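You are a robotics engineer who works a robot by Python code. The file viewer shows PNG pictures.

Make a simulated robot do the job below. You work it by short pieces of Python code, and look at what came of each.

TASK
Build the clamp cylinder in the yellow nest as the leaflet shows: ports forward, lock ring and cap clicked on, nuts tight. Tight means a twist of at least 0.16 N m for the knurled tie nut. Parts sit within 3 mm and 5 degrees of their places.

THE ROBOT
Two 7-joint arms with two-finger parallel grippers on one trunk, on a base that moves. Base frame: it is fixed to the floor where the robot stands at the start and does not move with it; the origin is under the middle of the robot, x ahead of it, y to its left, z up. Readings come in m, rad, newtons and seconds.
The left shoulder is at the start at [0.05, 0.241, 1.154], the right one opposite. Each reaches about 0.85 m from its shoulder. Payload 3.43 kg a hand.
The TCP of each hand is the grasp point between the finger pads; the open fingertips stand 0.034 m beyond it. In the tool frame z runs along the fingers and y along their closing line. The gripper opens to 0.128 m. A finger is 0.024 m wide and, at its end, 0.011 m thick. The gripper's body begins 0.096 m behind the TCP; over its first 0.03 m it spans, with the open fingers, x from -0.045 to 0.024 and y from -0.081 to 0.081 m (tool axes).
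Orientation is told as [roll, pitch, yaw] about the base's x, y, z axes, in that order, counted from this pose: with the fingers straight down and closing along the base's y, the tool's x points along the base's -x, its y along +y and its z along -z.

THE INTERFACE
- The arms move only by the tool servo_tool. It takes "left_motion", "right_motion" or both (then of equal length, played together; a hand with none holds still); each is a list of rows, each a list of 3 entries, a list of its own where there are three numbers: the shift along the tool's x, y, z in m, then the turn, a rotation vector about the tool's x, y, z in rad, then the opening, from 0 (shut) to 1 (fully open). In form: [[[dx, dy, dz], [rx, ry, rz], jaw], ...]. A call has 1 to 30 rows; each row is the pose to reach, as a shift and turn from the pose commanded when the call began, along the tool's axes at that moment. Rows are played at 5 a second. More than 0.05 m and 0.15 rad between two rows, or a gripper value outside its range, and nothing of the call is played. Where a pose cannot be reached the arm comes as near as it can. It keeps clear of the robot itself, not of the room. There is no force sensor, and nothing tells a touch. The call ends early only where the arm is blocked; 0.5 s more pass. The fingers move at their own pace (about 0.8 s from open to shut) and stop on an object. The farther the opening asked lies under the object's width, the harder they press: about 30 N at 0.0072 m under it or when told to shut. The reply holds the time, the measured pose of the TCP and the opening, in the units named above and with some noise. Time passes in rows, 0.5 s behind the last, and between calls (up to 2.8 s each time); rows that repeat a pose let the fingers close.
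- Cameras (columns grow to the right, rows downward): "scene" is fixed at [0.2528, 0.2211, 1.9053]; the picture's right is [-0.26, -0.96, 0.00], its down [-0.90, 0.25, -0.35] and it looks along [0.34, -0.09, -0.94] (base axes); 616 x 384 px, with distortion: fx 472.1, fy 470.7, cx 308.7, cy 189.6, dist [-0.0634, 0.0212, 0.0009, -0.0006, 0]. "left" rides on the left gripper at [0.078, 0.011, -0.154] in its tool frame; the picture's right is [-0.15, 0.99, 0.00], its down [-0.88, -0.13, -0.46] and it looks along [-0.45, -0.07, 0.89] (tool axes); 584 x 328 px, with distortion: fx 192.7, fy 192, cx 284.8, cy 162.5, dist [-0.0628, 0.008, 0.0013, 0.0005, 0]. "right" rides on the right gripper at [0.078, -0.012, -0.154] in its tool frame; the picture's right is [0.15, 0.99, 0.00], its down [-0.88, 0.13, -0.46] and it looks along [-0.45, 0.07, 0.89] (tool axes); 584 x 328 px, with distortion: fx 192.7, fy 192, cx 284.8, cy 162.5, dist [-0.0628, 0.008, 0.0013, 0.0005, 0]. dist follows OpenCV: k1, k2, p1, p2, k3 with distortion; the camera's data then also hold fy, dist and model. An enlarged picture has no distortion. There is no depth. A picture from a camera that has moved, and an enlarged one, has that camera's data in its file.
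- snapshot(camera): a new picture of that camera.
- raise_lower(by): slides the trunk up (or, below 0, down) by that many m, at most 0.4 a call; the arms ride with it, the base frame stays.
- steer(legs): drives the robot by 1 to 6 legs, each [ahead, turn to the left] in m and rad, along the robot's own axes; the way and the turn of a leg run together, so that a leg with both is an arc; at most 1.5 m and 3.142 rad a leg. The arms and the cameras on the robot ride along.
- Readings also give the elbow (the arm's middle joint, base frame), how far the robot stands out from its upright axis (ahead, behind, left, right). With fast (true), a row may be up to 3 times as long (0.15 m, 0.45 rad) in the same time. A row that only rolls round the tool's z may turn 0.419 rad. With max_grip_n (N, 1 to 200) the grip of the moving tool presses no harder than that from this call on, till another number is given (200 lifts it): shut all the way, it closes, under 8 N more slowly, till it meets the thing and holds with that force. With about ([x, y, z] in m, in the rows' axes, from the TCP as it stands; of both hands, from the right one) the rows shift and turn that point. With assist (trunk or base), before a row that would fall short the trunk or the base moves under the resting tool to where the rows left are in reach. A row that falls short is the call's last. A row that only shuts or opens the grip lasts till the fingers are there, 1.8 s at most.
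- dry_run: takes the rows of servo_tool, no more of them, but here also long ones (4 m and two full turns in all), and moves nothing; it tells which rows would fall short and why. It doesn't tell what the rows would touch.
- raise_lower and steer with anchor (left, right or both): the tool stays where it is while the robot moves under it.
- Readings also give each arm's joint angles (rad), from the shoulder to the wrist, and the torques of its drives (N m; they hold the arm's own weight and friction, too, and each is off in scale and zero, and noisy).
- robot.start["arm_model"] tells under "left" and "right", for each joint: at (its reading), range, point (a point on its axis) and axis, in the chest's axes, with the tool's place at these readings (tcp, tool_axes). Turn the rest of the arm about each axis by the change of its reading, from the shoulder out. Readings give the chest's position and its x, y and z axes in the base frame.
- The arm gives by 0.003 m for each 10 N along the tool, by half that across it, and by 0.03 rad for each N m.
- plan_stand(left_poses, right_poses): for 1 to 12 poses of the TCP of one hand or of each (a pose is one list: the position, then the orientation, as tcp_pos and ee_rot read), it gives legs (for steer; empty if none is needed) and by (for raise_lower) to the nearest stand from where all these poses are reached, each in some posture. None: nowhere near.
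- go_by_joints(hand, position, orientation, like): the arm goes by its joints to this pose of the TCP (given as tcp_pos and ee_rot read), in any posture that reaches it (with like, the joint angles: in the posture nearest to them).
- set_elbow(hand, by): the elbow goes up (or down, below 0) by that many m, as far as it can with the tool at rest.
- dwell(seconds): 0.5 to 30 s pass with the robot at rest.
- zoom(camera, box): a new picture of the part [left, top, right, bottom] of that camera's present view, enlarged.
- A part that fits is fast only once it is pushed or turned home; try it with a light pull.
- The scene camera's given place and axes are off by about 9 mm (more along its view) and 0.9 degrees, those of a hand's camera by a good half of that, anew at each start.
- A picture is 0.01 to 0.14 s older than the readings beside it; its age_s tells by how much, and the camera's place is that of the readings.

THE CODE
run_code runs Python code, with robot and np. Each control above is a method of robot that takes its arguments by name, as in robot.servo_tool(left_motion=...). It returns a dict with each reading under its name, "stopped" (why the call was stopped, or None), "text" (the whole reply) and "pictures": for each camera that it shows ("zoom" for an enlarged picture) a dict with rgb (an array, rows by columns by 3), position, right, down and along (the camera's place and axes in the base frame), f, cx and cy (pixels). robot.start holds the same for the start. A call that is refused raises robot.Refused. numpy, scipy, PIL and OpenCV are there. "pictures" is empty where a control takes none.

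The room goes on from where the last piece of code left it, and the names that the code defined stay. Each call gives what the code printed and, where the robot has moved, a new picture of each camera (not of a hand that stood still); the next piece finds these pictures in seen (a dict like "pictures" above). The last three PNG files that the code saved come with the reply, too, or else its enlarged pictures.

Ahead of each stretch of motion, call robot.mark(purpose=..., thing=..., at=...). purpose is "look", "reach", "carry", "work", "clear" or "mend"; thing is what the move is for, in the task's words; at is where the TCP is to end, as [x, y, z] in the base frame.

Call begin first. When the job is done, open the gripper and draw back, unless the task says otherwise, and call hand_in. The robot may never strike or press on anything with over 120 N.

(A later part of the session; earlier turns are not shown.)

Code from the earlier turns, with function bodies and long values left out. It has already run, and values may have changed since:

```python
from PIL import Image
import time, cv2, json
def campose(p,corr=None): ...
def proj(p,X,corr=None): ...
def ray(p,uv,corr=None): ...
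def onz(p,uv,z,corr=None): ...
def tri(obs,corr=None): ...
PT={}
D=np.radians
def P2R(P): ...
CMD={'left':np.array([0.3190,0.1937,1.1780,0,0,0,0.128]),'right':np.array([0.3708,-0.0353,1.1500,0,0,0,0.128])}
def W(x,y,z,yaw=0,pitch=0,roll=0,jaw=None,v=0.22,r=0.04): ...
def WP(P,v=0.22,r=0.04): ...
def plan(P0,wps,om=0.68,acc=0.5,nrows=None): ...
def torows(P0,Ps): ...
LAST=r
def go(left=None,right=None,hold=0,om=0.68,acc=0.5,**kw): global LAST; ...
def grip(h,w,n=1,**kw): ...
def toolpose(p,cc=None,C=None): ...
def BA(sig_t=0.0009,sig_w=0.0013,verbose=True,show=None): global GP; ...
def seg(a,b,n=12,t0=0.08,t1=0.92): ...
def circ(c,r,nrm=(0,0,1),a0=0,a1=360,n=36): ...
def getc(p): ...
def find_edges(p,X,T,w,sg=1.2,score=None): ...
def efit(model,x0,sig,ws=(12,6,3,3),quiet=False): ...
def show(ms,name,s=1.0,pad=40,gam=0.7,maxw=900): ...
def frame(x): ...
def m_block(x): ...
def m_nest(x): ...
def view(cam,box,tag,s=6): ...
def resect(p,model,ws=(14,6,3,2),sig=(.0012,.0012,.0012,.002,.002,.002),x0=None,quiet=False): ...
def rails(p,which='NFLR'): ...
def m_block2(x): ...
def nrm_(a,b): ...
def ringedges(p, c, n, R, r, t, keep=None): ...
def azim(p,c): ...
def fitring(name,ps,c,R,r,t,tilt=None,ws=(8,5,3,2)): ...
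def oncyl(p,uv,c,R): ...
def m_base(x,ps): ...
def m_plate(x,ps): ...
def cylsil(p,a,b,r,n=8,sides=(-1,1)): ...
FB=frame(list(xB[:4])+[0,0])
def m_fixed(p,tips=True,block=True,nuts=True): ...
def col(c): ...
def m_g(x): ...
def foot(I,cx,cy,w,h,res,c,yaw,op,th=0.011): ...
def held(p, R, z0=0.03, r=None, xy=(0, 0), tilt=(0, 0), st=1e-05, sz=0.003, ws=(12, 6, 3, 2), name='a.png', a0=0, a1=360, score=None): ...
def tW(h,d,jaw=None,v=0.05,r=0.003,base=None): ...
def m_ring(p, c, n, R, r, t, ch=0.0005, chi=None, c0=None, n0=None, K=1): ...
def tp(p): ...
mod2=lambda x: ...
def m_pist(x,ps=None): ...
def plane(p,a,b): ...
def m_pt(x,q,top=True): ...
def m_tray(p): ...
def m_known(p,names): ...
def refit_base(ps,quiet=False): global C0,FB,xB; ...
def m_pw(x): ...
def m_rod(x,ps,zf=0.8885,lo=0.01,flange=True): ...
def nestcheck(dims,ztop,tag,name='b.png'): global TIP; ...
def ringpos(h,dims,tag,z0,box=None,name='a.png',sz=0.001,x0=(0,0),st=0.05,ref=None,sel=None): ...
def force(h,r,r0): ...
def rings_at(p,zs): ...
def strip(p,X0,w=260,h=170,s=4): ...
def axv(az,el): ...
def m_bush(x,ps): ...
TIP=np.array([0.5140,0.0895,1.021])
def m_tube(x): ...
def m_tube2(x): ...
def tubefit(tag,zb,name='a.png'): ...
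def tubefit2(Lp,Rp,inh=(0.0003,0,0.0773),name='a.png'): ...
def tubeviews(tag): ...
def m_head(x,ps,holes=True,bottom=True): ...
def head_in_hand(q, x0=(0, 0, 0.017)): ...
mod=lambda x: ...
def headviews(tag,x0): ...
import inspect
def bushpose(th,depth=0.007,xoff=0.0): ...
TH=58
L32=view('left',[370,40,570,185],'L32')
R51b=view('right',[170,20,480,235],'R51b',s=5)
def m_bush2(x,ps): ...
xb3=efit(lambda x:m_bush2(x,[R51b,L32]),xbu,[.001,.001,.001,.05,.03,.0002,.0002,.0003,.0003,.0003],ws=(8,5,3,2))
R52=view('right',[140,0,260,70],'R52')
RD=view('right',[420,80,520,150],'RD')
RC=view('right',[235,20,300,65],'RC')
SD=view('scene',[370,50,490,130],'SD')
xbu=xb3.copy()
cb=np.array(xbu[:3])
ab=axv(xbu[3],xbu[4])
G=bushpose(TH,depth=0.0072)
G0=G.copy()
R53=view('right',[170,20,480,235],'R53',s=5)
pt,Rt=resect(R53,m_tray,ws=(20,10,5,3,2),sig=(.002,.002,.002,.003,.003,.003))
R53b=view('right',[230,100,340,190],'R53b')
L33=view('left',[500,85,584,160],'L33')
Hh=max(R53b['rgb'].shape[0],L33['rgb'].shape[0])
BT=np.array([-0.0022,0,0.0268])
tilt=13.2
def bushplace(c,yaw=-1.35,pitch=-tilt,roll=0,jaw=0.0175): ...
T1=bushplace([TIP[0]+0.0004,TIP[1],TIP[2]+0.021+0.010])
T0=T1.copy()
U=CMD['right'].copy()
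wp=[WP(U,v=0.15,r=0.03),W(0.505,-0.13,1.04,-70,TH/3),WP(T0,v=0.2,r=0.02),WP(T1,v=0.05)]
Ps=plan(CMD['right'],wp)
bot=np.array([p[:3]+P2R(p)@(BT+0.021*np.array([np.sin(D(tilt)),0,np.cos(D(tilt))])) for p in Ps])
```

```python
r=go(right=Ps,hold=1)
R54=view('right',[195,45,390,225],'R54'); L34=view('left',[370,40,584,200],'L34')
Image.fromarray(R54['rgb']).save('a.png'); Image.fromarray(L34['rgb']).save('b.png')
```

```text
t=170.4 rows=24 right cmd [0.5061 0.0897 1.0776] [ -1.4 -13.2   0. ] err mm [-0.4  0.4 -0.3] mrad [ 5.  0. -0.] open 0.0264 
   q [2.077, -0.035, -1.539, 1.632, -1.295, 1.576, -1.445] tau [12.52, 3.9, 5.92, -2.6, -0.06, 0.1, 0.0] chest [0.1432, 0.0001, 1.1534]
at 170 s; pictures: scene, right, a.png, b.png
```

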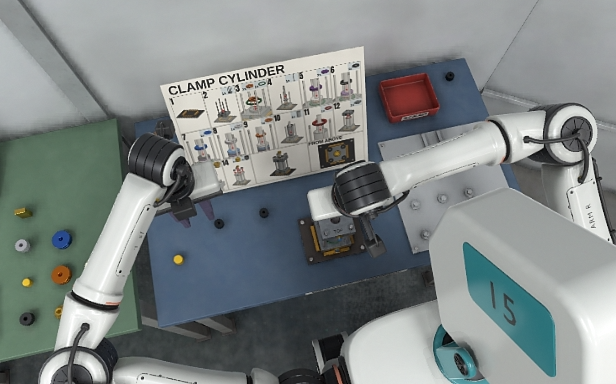

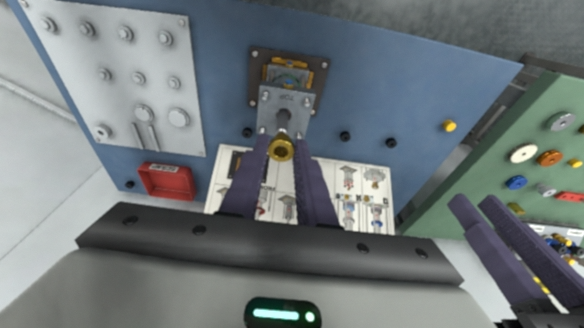

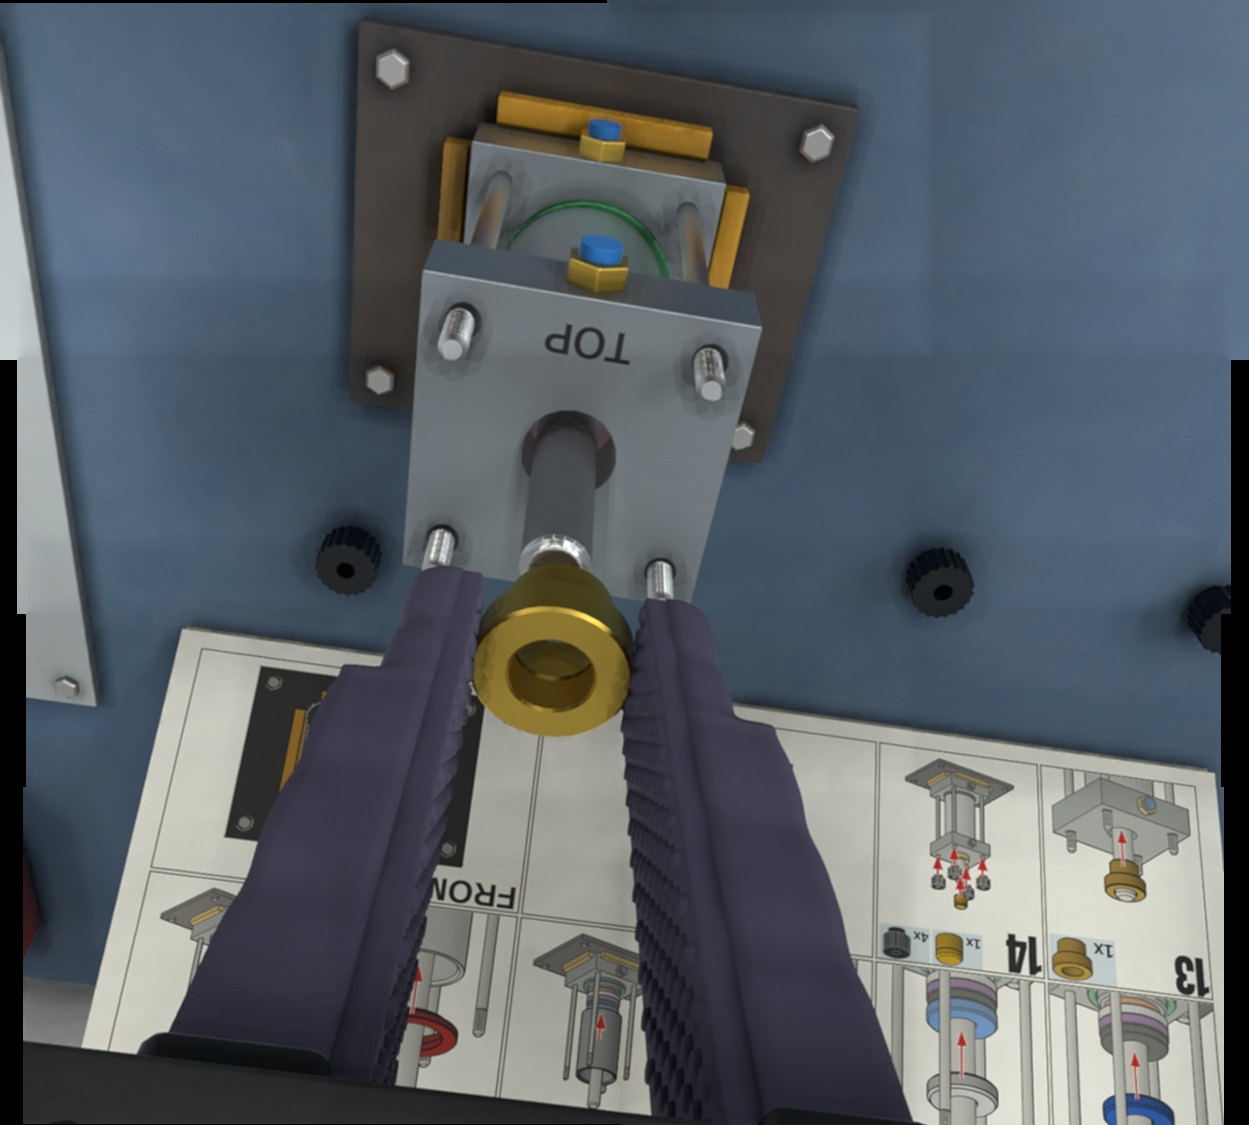

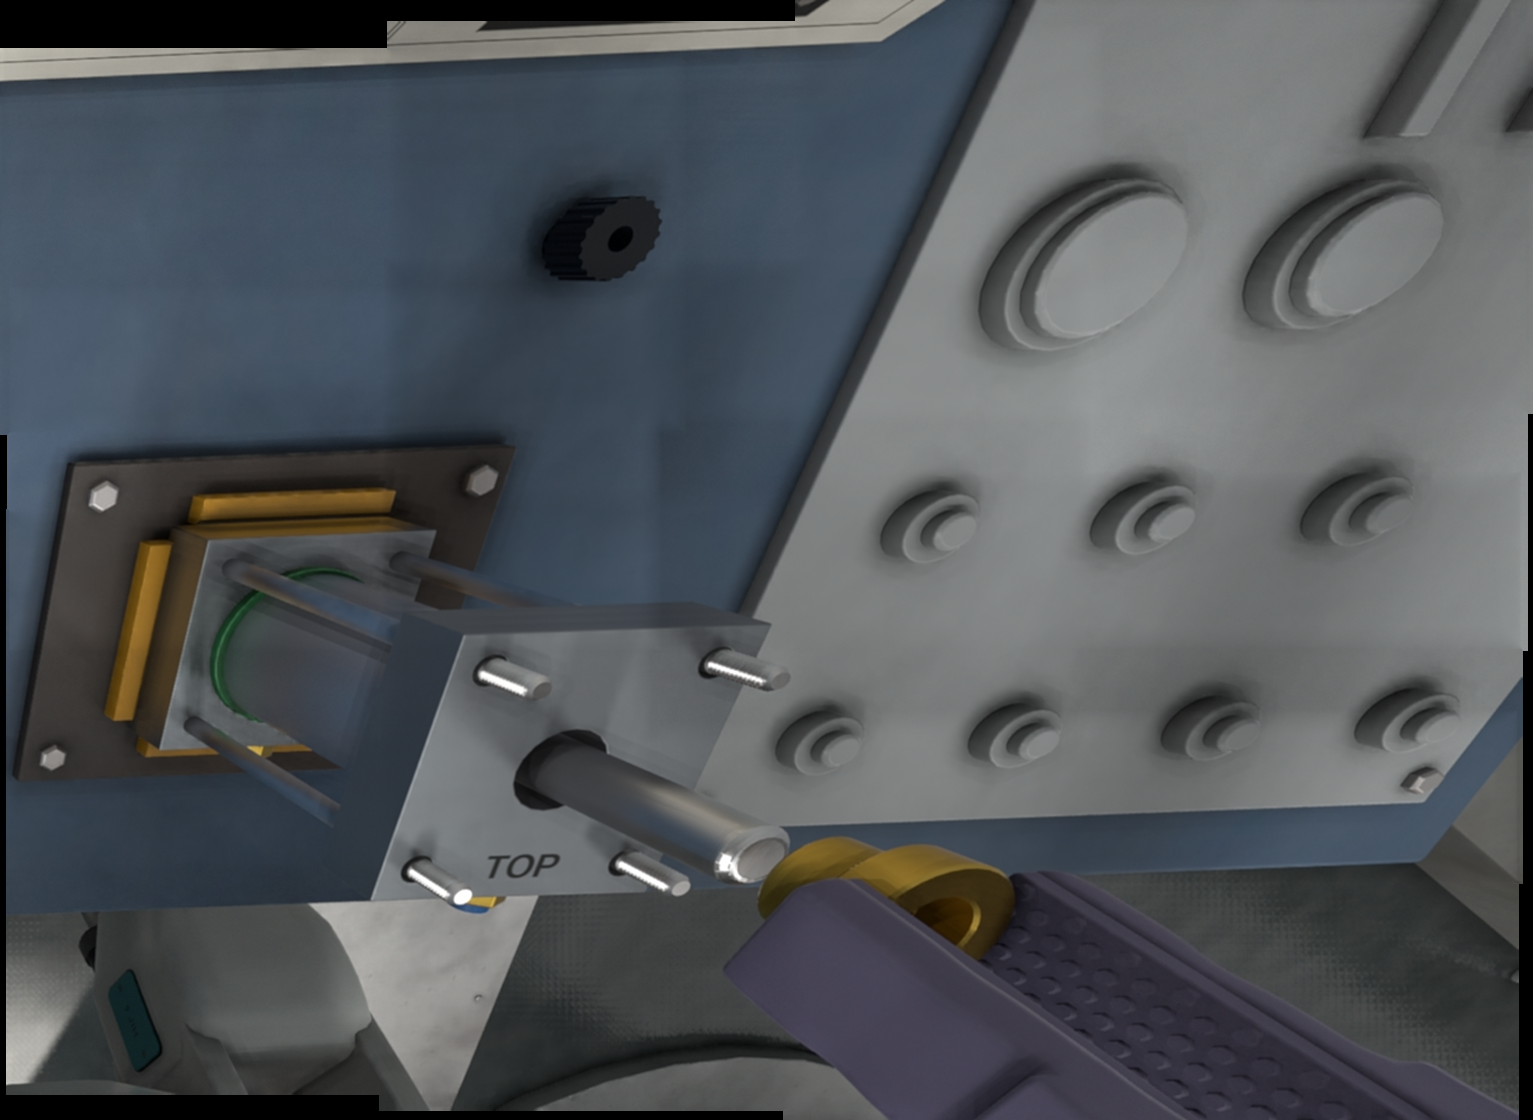

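```python
def m_fx(p):
    return m_fixed(p,block=False,nuts=False)
pt,Rt=resect(R54,lambda p:m_fixed(p,block=False,tips=False,nuts=False)+[(p,circ(FB(-0.026,sy*0.026,0.119),0.00195,n=12)) for sy in(-1,1)]+[(p,seg(FB(-0.035,-0.035,0),FB(-0.035,0.035,0),14))])
resect(L34,m_fx)
m_head.c=np.array([0.5138,0.0893,0.9723])
xh2=efit(lambda x:m_head(x,[R54,L34]),[0.5138,0.0893,0.9723,D(-1.35),0,0,0.02,0.0036,0.0103],[.001,.001,.001,.01,.01,.01,.0003,.0001,.0001],ws=(5,3,2)); print(np.degrees(xh2[3:6]))
xr2=efit(lambda x:m_rod(x,[L34],lo=0.085,flange=False)+cylsil(R54,np.array([x[0],x[1],0.8885])*0.35+0.65*np.array(x[2:5]),np.array(x[2:5])-[0,0,0.004],0.00695,n=12),[0.5137,0.0892,*TIP],[.0003,.0003,.001,.001,.0005],ws=(4,3,2))
def m_bh(x,R,L):
    c=np.array(x[:3]); n=nrm_(x[3],x[4]); M=[]
    az=azim(R,np.array([0.514,0.089,1.04]))
    M+=[(R,circ(c-n*0.0003,0.0137,n,az+110,az+250,n=16)),(R,circ(c,0.0075,n,az+100,az+260,n=12)),(R,circ(c-n*0.0087,0.0137,n,az-50,az+50,n=12)),(R,circ(c-n*0.0205,0.010,n,az-60,az+60,n=12))]
    if L is not None:
        M+=[(L,circ(c-n*0.0003,0.0137,n,-100,20,n=14)),(L,circ(c-n*0.0205,0.010,n,0,70,n=8))]
    return M
c0=pt+Rt@BT; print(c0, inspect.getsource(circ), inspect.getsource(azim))
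xbh=efit(lambda x:m_bh(x,R54,L34),[*c0,0,0],[.001,.001,.0007,.04,.04],ws=(8,5,3,2)); print(np.degrees(xbh[3:]))
show(m_bh(xbh,R54,L34),'a.png',s=3,pad=50)
show(m_head(xh2,[R54,L34]),'b.png',s=1.6,pad=50)
```

```text
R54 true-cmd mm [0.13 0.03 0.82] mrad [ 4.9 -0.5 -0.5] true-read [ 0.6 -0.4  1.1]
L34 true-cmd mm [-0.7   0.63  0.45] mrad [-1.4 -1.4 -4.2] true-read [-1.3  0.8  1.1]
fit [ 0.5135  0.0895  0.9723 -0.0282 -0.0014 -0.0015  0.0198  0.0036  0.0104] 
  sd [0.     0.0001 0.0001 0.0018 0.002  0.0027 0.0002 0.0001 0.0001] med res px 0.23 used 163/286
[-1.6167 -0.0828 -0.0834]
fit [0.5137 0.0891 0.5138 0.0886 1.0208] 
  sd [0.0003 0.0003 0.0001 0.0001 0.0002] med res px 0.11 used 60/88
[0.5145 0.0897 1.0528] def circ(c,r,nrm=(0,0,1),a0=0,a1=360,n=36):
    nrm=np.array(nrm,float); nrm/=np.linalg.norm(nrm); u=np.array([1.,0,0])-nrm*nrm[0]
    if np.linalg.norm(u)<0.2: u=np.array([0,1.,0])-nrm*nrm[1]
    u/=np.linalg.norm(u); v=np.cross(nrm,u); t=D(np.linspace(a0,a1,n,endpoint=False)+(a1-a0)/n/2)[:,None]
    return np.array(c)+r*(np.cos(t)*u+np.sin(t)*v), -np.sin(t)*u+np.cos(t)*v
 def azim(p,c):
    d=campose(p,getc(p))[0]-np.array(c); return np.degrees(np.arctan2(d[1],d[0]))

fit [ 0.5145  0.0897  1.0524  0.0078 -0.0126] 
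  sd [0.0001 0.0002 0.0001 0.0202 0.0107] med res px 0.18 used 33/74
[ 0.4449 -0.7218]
at 170 s; pictures: a.png, b.png
```

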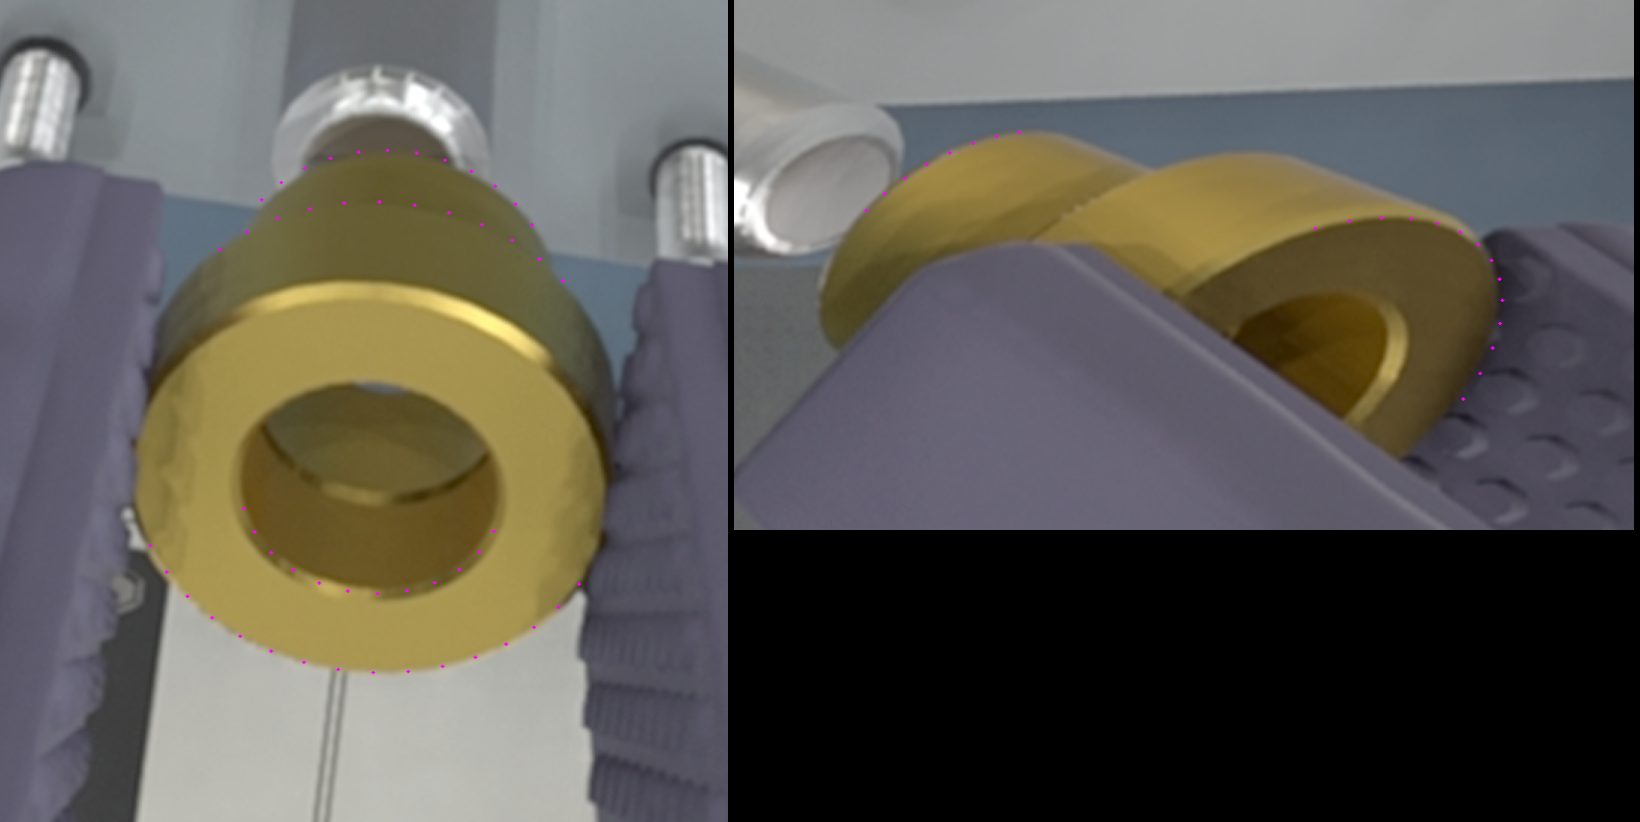

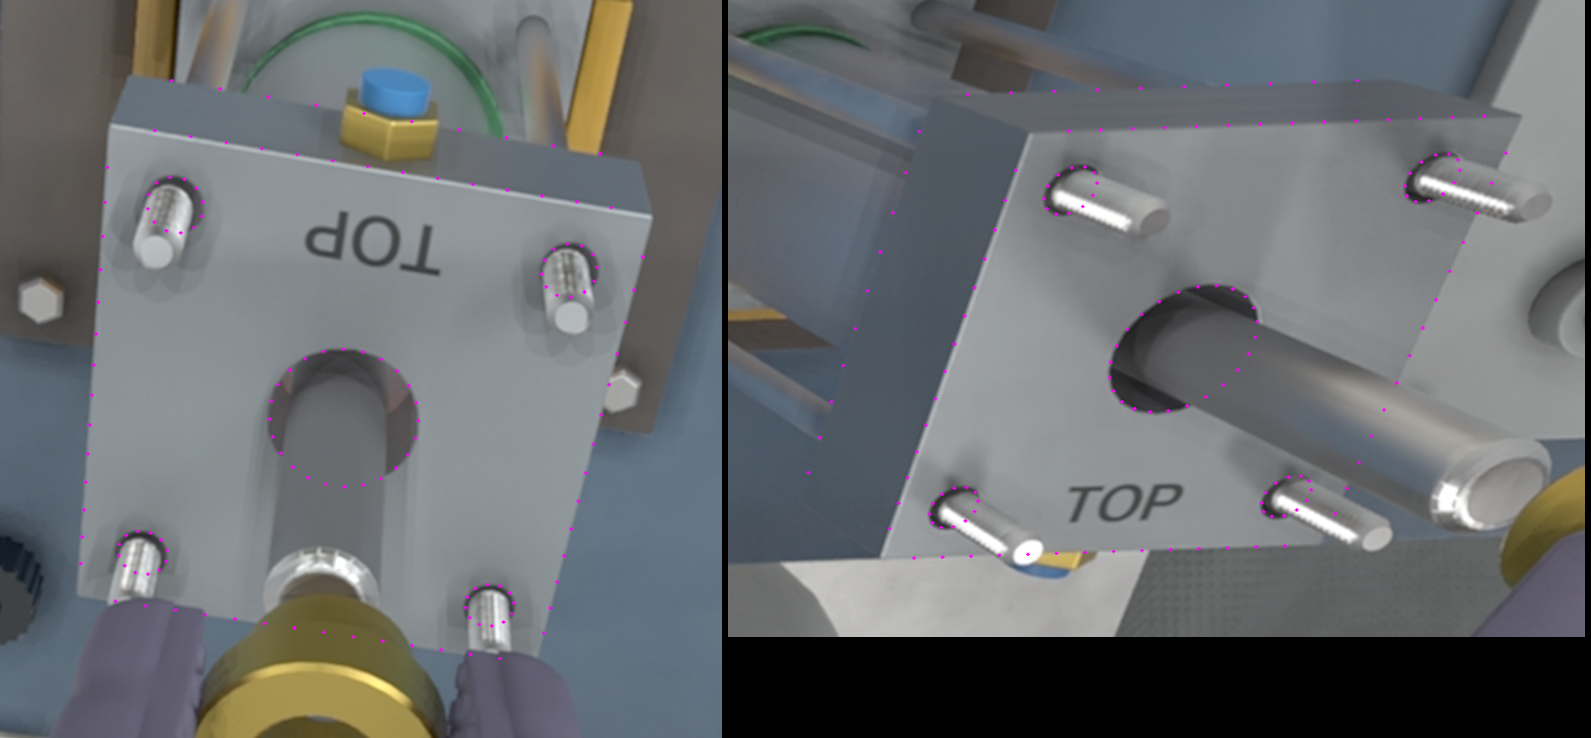

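```python
FREE=LAST
P=CMD['right'].copy(); A=P.copy(); A[:3]+=[-0.0006,-0.0008,-0.007]
B=A.copy(); B[2]=P[2]-0.018
Cc=A.copy(); Cc[2]=P[2]-(1.0524-0.9968); Cc[1]+=0.0003; Cc[0]-=0.0001
r=go(right=[WP(A,v=0.04,r=0.002),WP(B,v=0.025,r=0.002),WP(Cc,v=0.06)],hold=1); print(force('right',r,FREE))
R55=view('right',[195,45,390,225],'R55'); L35=view('left',[370,40,584,200],'L35')
def m_fr(p): return m_fixed(p,block=False,tips=False,nuts=False)+[(p,circ(FB(-0.026,sy*0.026,0.119),0.00195,n=12)) for sy in(-1,1)]
pt,Rt=resect(R55,m_fr); resect(L35,m_fx)
xbh=efit(lambda x:m_bh(x,R55,L35),[*(pt+Rt@(BT+[0,0,0.0004])),0,0],[.001,.001,.0007,.03,.03],ws=(8,5,3,2)); print(np.degrees(xbh[3:]))
show(m_bh(xbh,R55,L35),'a.png',s=2.2,pad=110,maxw=750)
```

```text
t=172.2 rows=8 right cmd [0.5054 0.0892 1.022 ] [ -1.4 -13.2   0. ] err mm [-0.1  0.4 -0.4] mrad [ 3.  0. -1.] open 0.0264 
   q [1.997, -0.038, -1.623, 1.712, -1.386, 1.487, -1.379] tau [11.81, 3.48, 6.42, -2.02, -0.21, -0.03, -0.07] chest [0.1433, 0.0001, 1.1535]
[-1.1497  0.8456 -0.6452]
R55 true-cmd mm [ 0.24 -0.45 -0.05] mrad [ 3.6  0.4 -0.9] true-read [ 0.4 -0.9  0.3]
L35 true-cmd mm [-0.59  0.75  0.46] mrad [-1.3 -1.1 -4.1] true-read [-1.3  1.   1.2]
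fit [ 0.5139  0.0886  0.9961  0.0201 -0.0147] 
  sd [0.0001 0.0002 0.0001 0.0155 0.009 ] med res px 0.12 used 44/74
[ 1.1503 -0.8423]
at 172 s; pictures: scene, right, a.png
```

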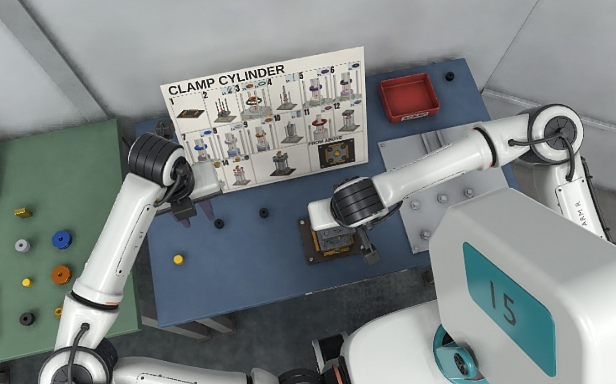

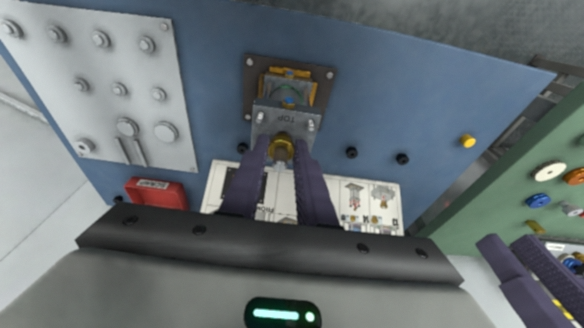

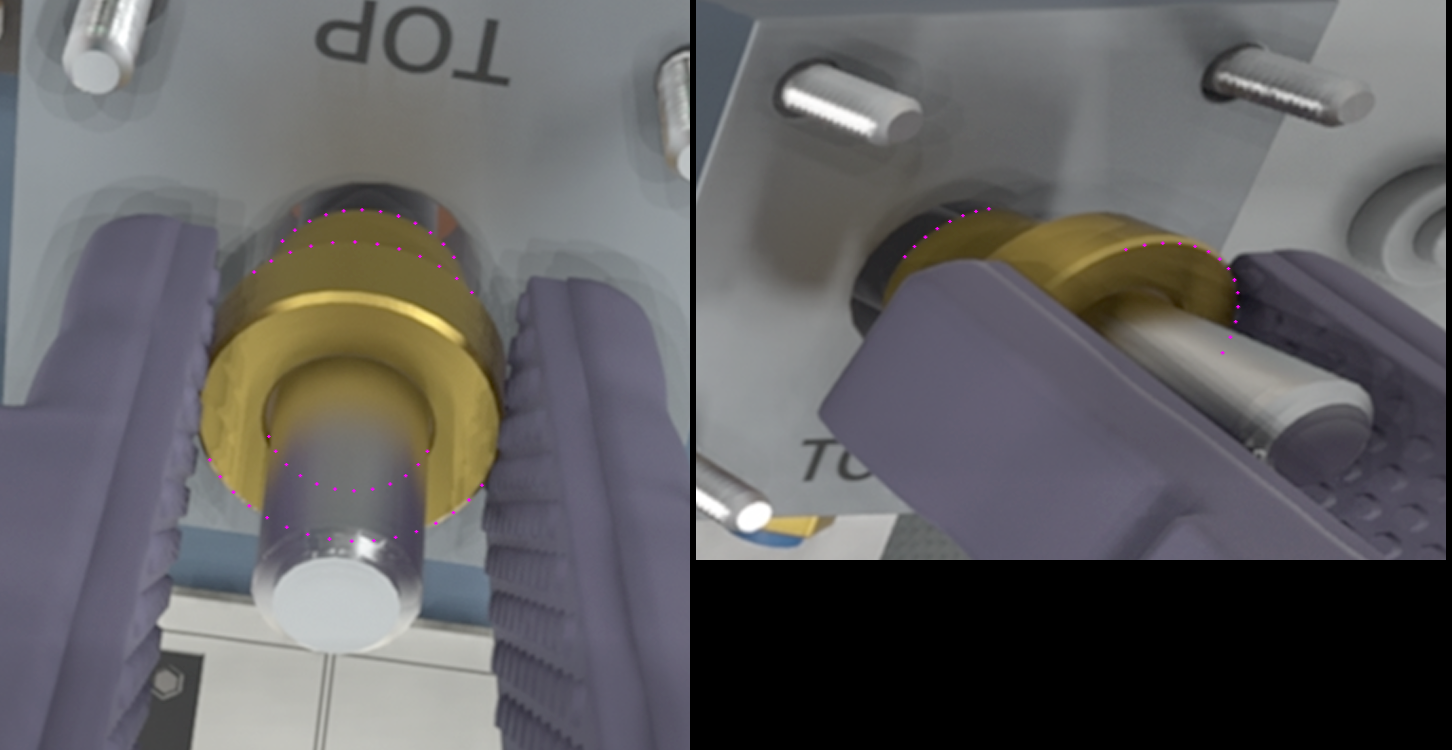

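```python
FREE=LAST
P=CMD['right'].copy(); A=P.copy(); A[:3]+=[-0.0003,0.0007,-0.0015]
B=A.copy(); B[2]=P[2]-0.0133
r=go(right=[WP(A,v=0.01,r=0.001),WP(B,v=0.02)],hold=1); print(force('right',r,FREE))
R56=view('right',[195,45,390,225],'R56'); L36=view('left',[370,40,584,200],'L36')
pt,Rt=resect(R56,m_fr); resect(L36,m_fx)
xbh=efit(lambda x:[m for i,m in enumerate(m_bh(x,R56,L36)) if i in(0,2,4)]+[(R56,circ(np.array(x[:3])-nrm_(x[3],x[4])*0.0005,0.0137,nrm_(x[3],x[4]),120,240,n=14))],[*(pt+Rt@(BT+[0,0,0.0004])),0,0],[.001,.001,.0007,.02,.02],ws=(5,3,2)); print(np.degrees(xbh[3:]))
show(m_bh(xbh,R56,L36),'a.png',s=2.2,pad=110,maxw=750)
```

```text
t=173.5 rows=5 right cmd [0.5051 0.0899 1.0087] [ -1.4 -13.2   0. ] err mm [ 0.5 -0.2 -0.4] mrad [ 3.  0. -1.] open 0.0264 
   q [1.977, -0.045, -1.644, 1.721, -1.408, 1.468, -1.367] tau [11.78, 2.97, 6.04, -2.12, -0.25, -0.09, -0.01] chest [0.1433, 0.0001, 1.1534]
[ 0.343   0.7325 -1.131 ]
R56 true-cmd mm [ 0.76 -0.15  0.38] mrad [ 4.5  1.  -1.4] true-read [0.3 0.  0.8]
L36 true-cmd mm [-0.53  0.7   0.41] mrad [-1.4 -1.1 -4.3] true-read [-1.2  0.9  1.1]
fit [ 0.5146  0.0896  0.9825 -0.0011 -0.0059] 
  sd [0.0001 0.0001 0.0002 0.0142 0.0128] med res px 0.16 used 28/56
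[-0.0651 -0.3365]
at 174 s; pictures: scene, right, a.png
```

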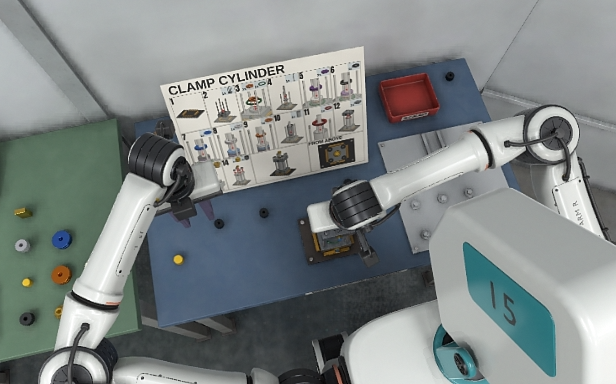

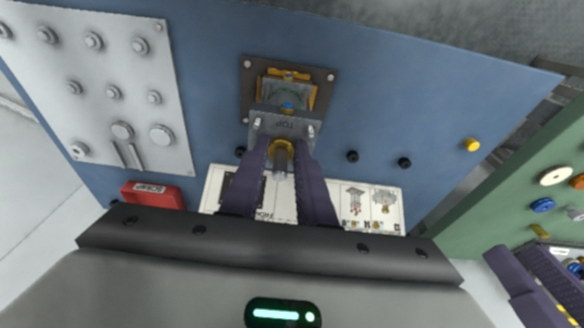

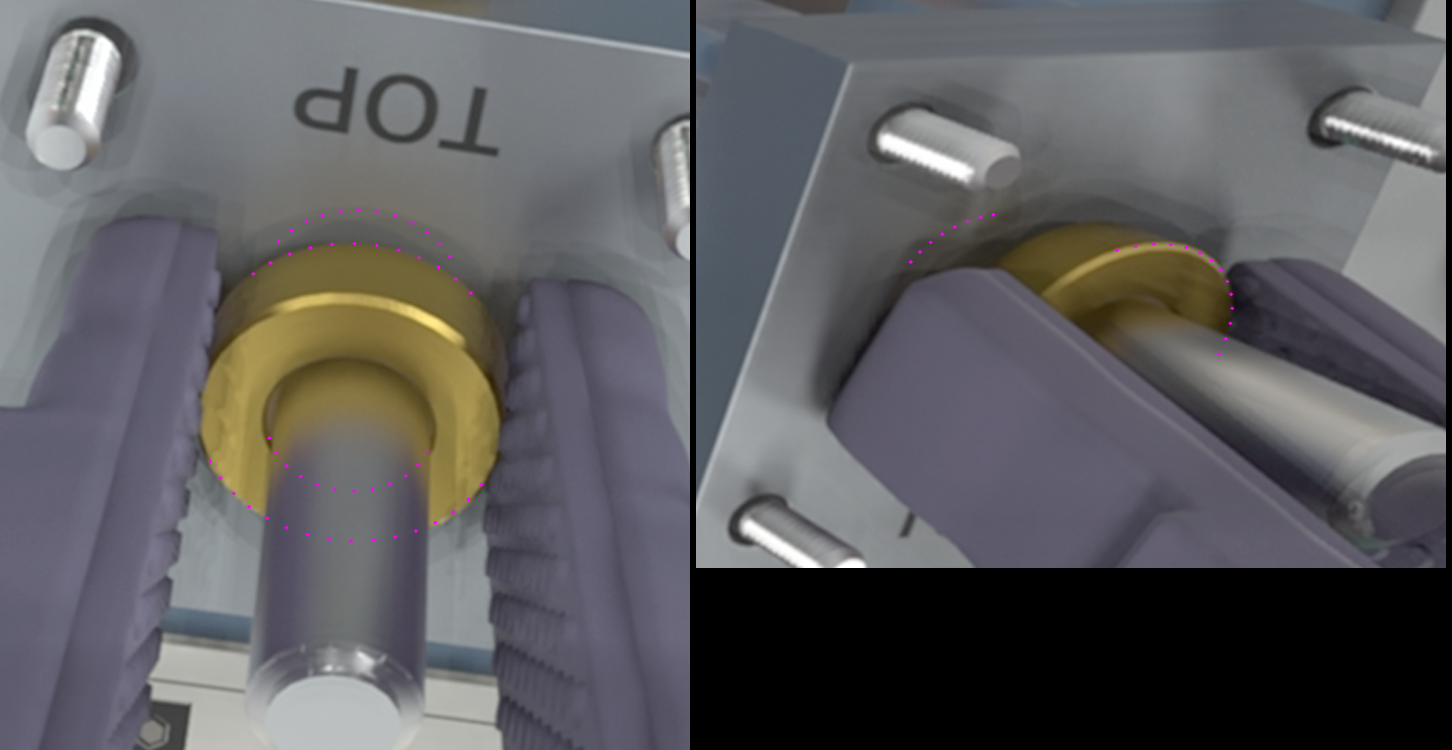

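```python
L37=view('left',[440,120,584,240],'L37'); L37['corr']=L36['corr']
R57=view('right',[200,120,360,230],'R57'); R57['corr']=R56['corr']
def grid(p,name,st=100,gam=0.6):
    im=np.ascontiguousarray((255*(p['rgb']/255.)**gam).astype(np.uint8))
    for u in range(0,im.shape[1],st): cv2.line(im,(u,0),(u,8),(255,255,0),1); cv2.putText(im,str(u),(u+2,20),0,0.4,(255,255,0),1)
    for v in range(0,im.shape[0],st): cv2.line(im,(0,v),(8,v),(255,255,0),1); cv2.putText(im,str(v),(10,v+4),0,0.4,(255,255,0),1)
    Image.fromarray(im).save(name)
grid(L37,'a.png'); grid(R57,'b.png')
im=cv2.resize(RC['rgb'],None,fx=3,fy=3,interpolation=cv2.INTER_CUBIC); Image.fromarray((255*(im/255.)**0.45).astype(np.uint8)).save('c.png')
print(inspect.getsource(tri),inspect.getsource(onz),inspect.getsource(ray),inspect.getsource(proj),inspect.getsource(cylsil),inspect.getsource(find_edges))
```

```text
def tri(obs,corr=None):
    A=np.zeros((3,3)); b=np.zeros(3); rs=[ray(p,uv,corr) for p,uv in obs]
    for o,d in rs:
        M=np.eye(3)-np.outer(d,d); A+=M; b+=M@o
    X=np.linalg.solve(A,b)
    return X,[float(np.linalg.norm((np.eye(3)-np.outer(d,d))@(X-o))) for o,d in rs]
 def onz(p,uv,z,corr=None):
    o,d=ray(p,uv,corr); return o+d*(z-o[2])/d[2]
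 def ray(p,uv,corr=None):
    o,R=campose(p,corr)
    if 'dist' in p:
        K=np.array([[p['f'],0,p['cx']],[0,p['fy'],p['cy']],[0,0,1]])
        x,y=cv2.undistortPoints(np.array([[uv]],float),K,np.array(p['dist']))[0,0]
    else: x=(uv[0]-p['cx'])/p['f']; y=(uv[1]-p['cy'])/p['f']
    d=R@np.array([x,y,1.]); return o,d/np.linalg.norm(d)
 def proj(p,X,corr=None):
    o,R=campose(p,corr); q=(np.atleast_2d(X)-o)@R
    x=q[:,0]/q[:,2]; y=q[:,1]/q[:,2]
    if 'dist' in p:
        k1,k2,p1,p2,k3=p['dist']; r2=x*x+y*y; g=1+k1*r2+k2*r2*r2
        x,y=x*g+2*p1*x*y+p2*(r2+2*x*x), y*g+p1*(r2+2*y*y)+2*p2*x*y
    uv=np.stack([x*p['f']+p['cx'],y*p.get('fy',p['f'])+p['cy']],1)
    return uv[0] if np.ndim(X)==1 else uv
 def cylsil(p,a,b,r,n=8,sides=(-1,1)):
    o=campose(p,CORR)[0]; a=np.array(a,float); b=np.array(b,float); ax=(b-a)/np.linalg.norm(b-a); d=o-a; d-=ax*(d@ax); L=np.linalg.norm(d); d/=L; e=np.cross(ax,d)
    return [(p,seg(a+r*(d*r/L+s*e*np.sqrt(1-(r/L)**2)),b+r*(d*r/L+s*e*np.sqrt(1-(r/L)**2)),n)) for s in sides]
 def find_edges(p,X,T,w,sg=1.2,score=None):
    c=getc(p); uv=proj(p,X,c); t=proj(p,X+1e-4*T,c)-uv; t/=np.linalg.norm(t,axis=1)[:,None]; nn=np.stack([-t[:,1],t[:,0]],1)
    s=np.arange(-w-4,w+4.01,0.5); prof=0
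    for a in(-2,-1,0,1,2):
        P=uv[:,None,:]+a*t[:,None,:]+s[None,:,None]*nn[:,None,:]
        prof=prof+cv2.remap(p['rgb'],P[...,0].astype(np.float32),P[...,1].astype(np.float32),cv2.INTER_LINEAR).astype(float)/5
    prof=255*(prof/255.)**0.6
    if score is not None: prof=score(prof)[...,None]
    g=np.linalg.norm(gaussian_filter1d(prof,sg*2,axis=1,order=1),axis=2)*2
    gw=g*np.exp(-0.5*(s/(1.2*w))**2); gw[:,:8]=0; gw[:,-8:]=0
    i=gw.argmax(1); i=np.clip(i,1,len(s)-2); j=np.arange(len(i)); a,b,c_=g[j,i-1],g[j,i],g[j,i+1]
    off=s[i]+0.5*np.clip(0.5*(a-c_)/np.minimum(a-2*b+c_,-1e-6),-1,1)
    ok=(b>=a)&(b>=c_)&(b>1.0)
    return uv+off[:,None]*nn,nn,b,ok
at 174 s; pictures: a.png, b.png, c.png
```

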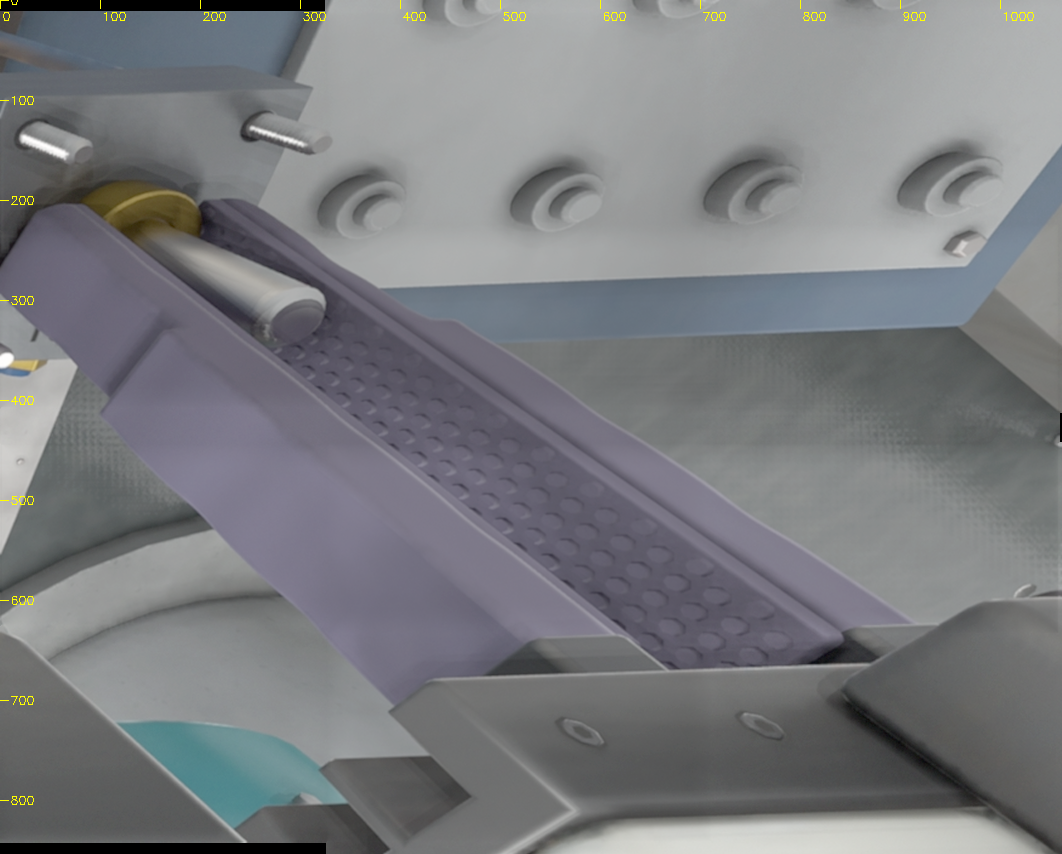

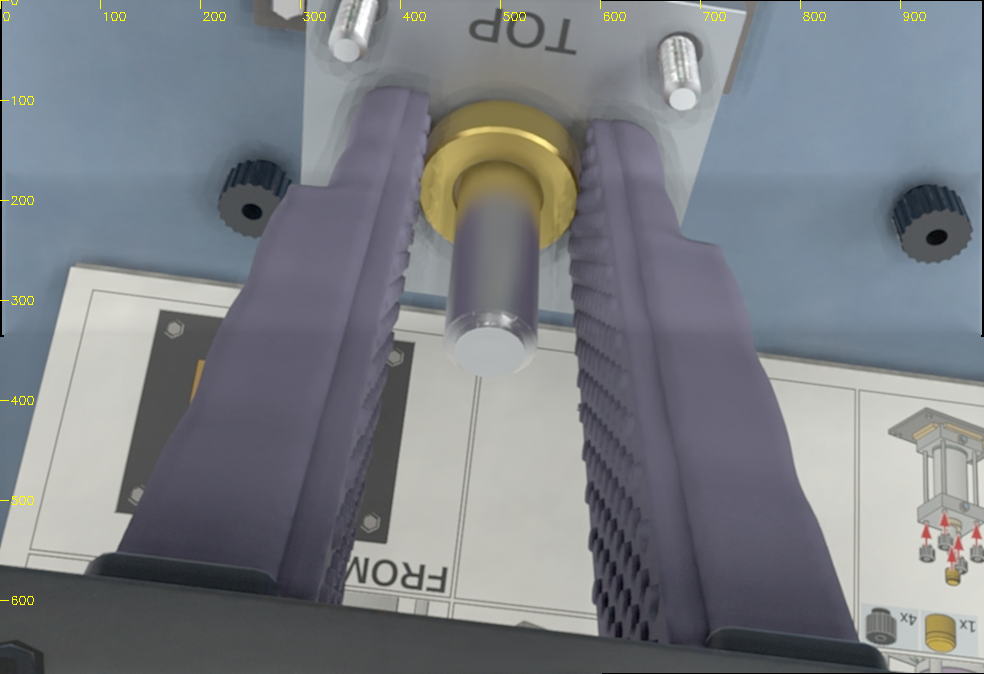

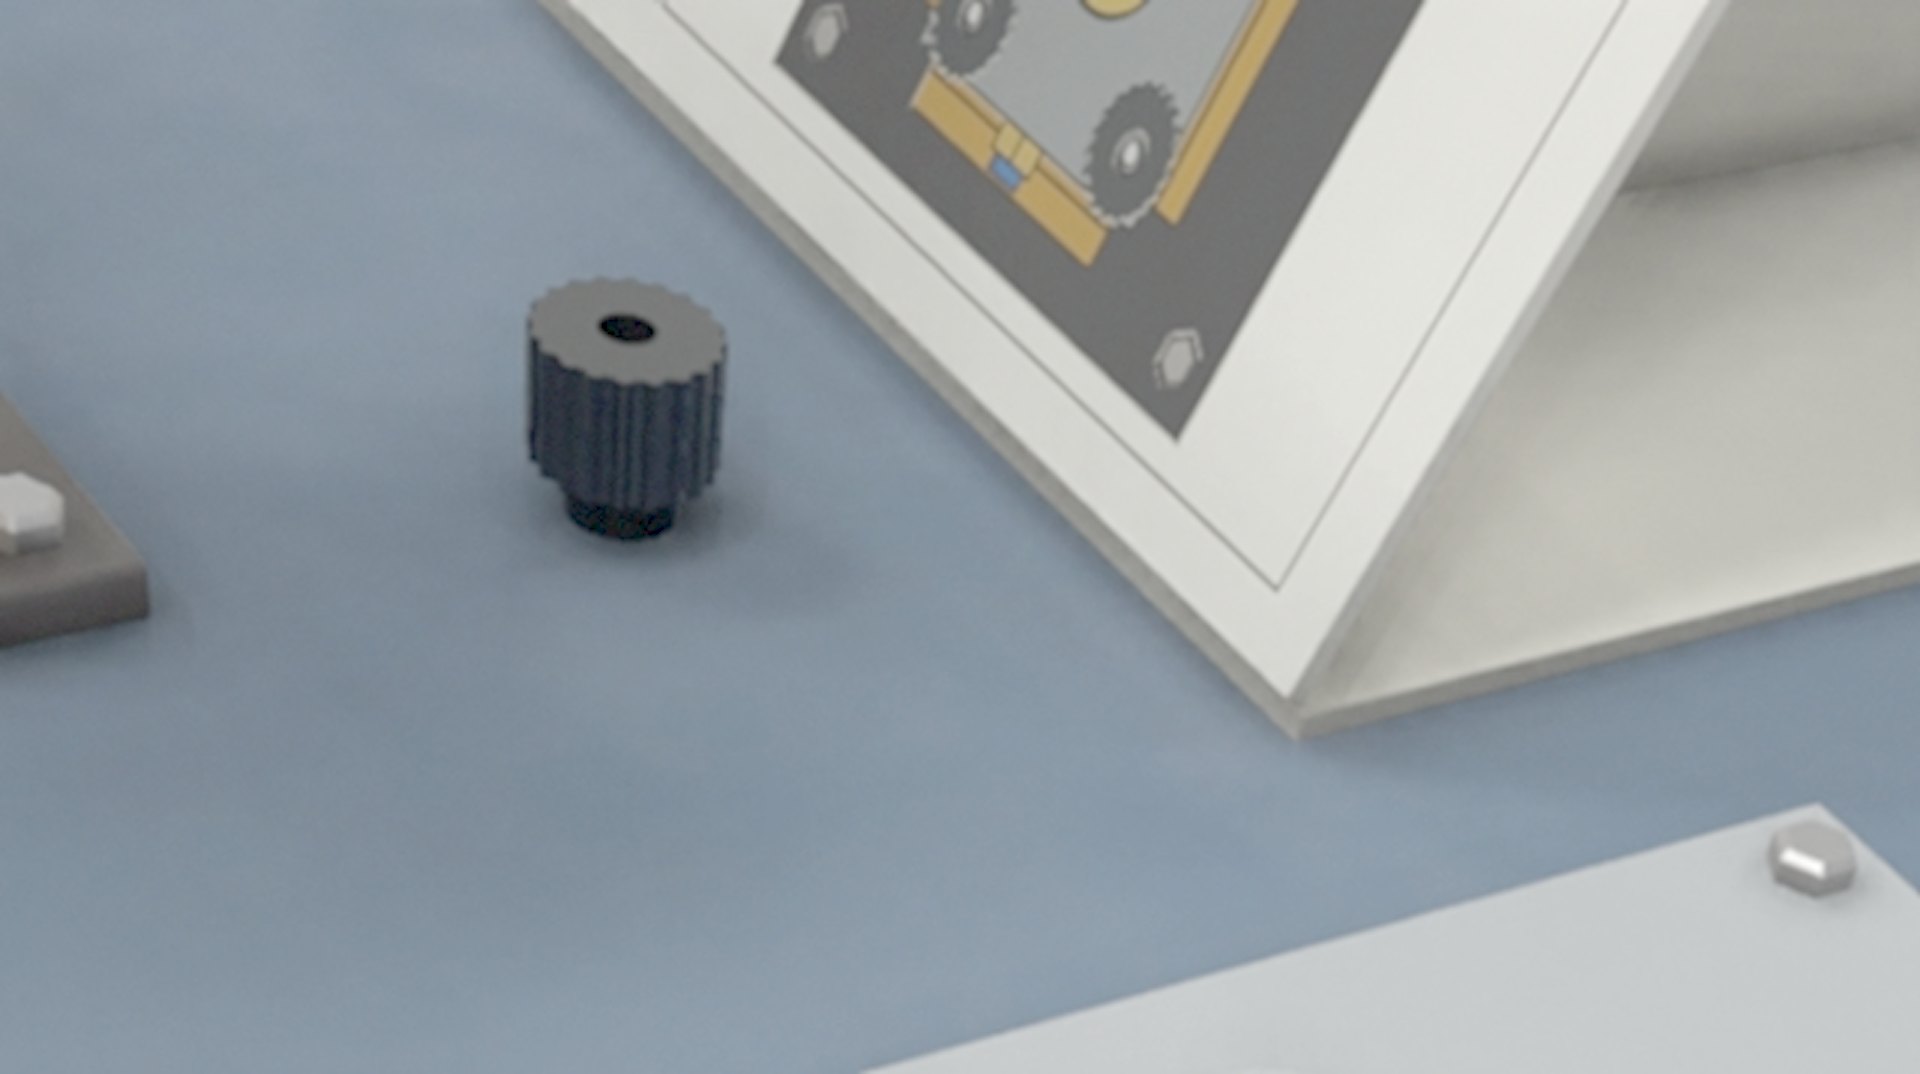

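```python
q=tp(R57)
for uv in [(428,95),(368,90),(352,125),(333,186),(292,184),(250,275),(200,390),(118,552),(592,120),(645,130),(665,185),(681,236),(718,244),(800,470),(858,640)]:
    o,d=ray(q,uv,getc(q)); X=o+d*(0.012-o[0])/d[0]; print(uv,np.round(1e3*X,1))
pt,Rt=R56['tool']
def tri2(obs):
    A=np.zeros((3,3)); b=np.zeros(3); rs=[ray(p,uv,getc(p)) for p,uv in obs]
    for o,d in rs:
        M=np.eye(3)-np.outer(d,d); A+=M; b+=M@o
    X=np.linalg.solve(A,b); return X,[round(1e3*float(np.linalg.norm((np.eye(3)-np.outer(d,d))@(X-o))),2) for o,d in rs]
X,e=tri2([(R57,(718,244)),(L37,(101,412))]); print('step outer corner',Rt.T@(X-pt),e)
X,e=tri2([(R57,(681,236)),(L37,(108,396))]); print('step inner corner',Rt.T@(X-pt),e)
XC,e=tri2([(RC,(628/3-0.33,328/3-0.33)),(R57,(252,211)),(L34,(620,238))]); print('nutC',XC,e)
XB,e=tri2([(R57,(936,237)),(R54,(943,592))]); print('nutB',XB,e,onz(R57,(936,237),XC[2],getc(R57)),onz(R54,(943,592),XC[2],getc(R54)),PT['nutA'],PT.get('nutB'))
print('nutD',onz(RD,(347,255),XC[2],getc(RD)),onz(SD,(492,156),XC[2],getc(SD)),tri2([(RD,(347,255)),(SD,(492,156))]))
def m_nut(x,ps,zt=0.8415):
    c=np.array(x[:3]); Rk,hk,rc=x[3:6]; M=[]
    for p in ps:
        az=azim(p,c)
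        M+=[(p,circ(c,0.0032,n=14)),(p,circ(c,Rk,n=30)),(p,circ(c-[0,0,hk],Rk,a0=az-70,a1=az+70,n=12))]
        if p is RC or p is RD: M+=[(p,circ([c[0],c[1],zt],rc,a0=az-70,a1=az+70,n=10))]
    return M
xnC=efit(lambda x:m_nut(x,[RC,R57,L34]),[*XC,0.0108,0.017,0.0065],[.001,.001,.001,.0005,.002,.001],ws=(5,3,2))
show(m_nut(xnC,[RC,R57,L34]),'a.png',s=4,pad=20,gam=0.45)
```

```text
(428, 95) [ 12.  -14.2  32.5]
(368, 90) [ 12.  -24.1  30.5]
(352, 125) [ 12.  -24.5  13.9]
(333, 186) [ 12.  -24.   -9.3]
(292, 184) [ 12.  -29.3 -10.5]
(250, 275) [ 12.  -29.4 -36.6]
(200, 390) [ 12.  -29.2 -60.2]
(118, 552) [ 12.  -29.9 -83.2]
(592, 120) [12.  13.9 32.2]
(645, 130) [12.  23.  31.2]
(665, 185) [12.  23.9  8.2]
(681, 236) [12.  24.3 -9.4]
(718, 244) [ 12.   29.4 -10.3]
(800, 470) [ 12.   30.1 -60.5]
(858, 640) [ 12.   30.1 -83.1]
step outer corner [ 0.0122  0.029  -0.011 ] [0.22, 0.22]
step inner corner [ 0.0111  0.0249 -0.0071] [0.15, 0.15]
nutC [0.6256 0.0187 0.859 ] [0.09, 0.15, 0.13]
nutB [0.6043 0.2305 0.8582] [0.14, 0.14] [0.6037 0.2299 0.859 ] [0.6037 0.2302 0.859 ] [0.6034 0.3363 0.8592] [0.6033 0.2298 0.8592]
nutD [ 0.8518 -0.3306  0.859 ] [ 0.8528 -0.3307  0.859 ] (array([ 0.853 , -0.3308,  0.8586]), [0.18, 0.18])
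fit [0.6255 0.0185 0.859  0.0106 0.017  0.0071] 
  sd [0.0001 0.0001 0.0001 0.0001 0.002  0.0008] med res px 0.45 used 74/178
at 174 s; pictures: a.png
```

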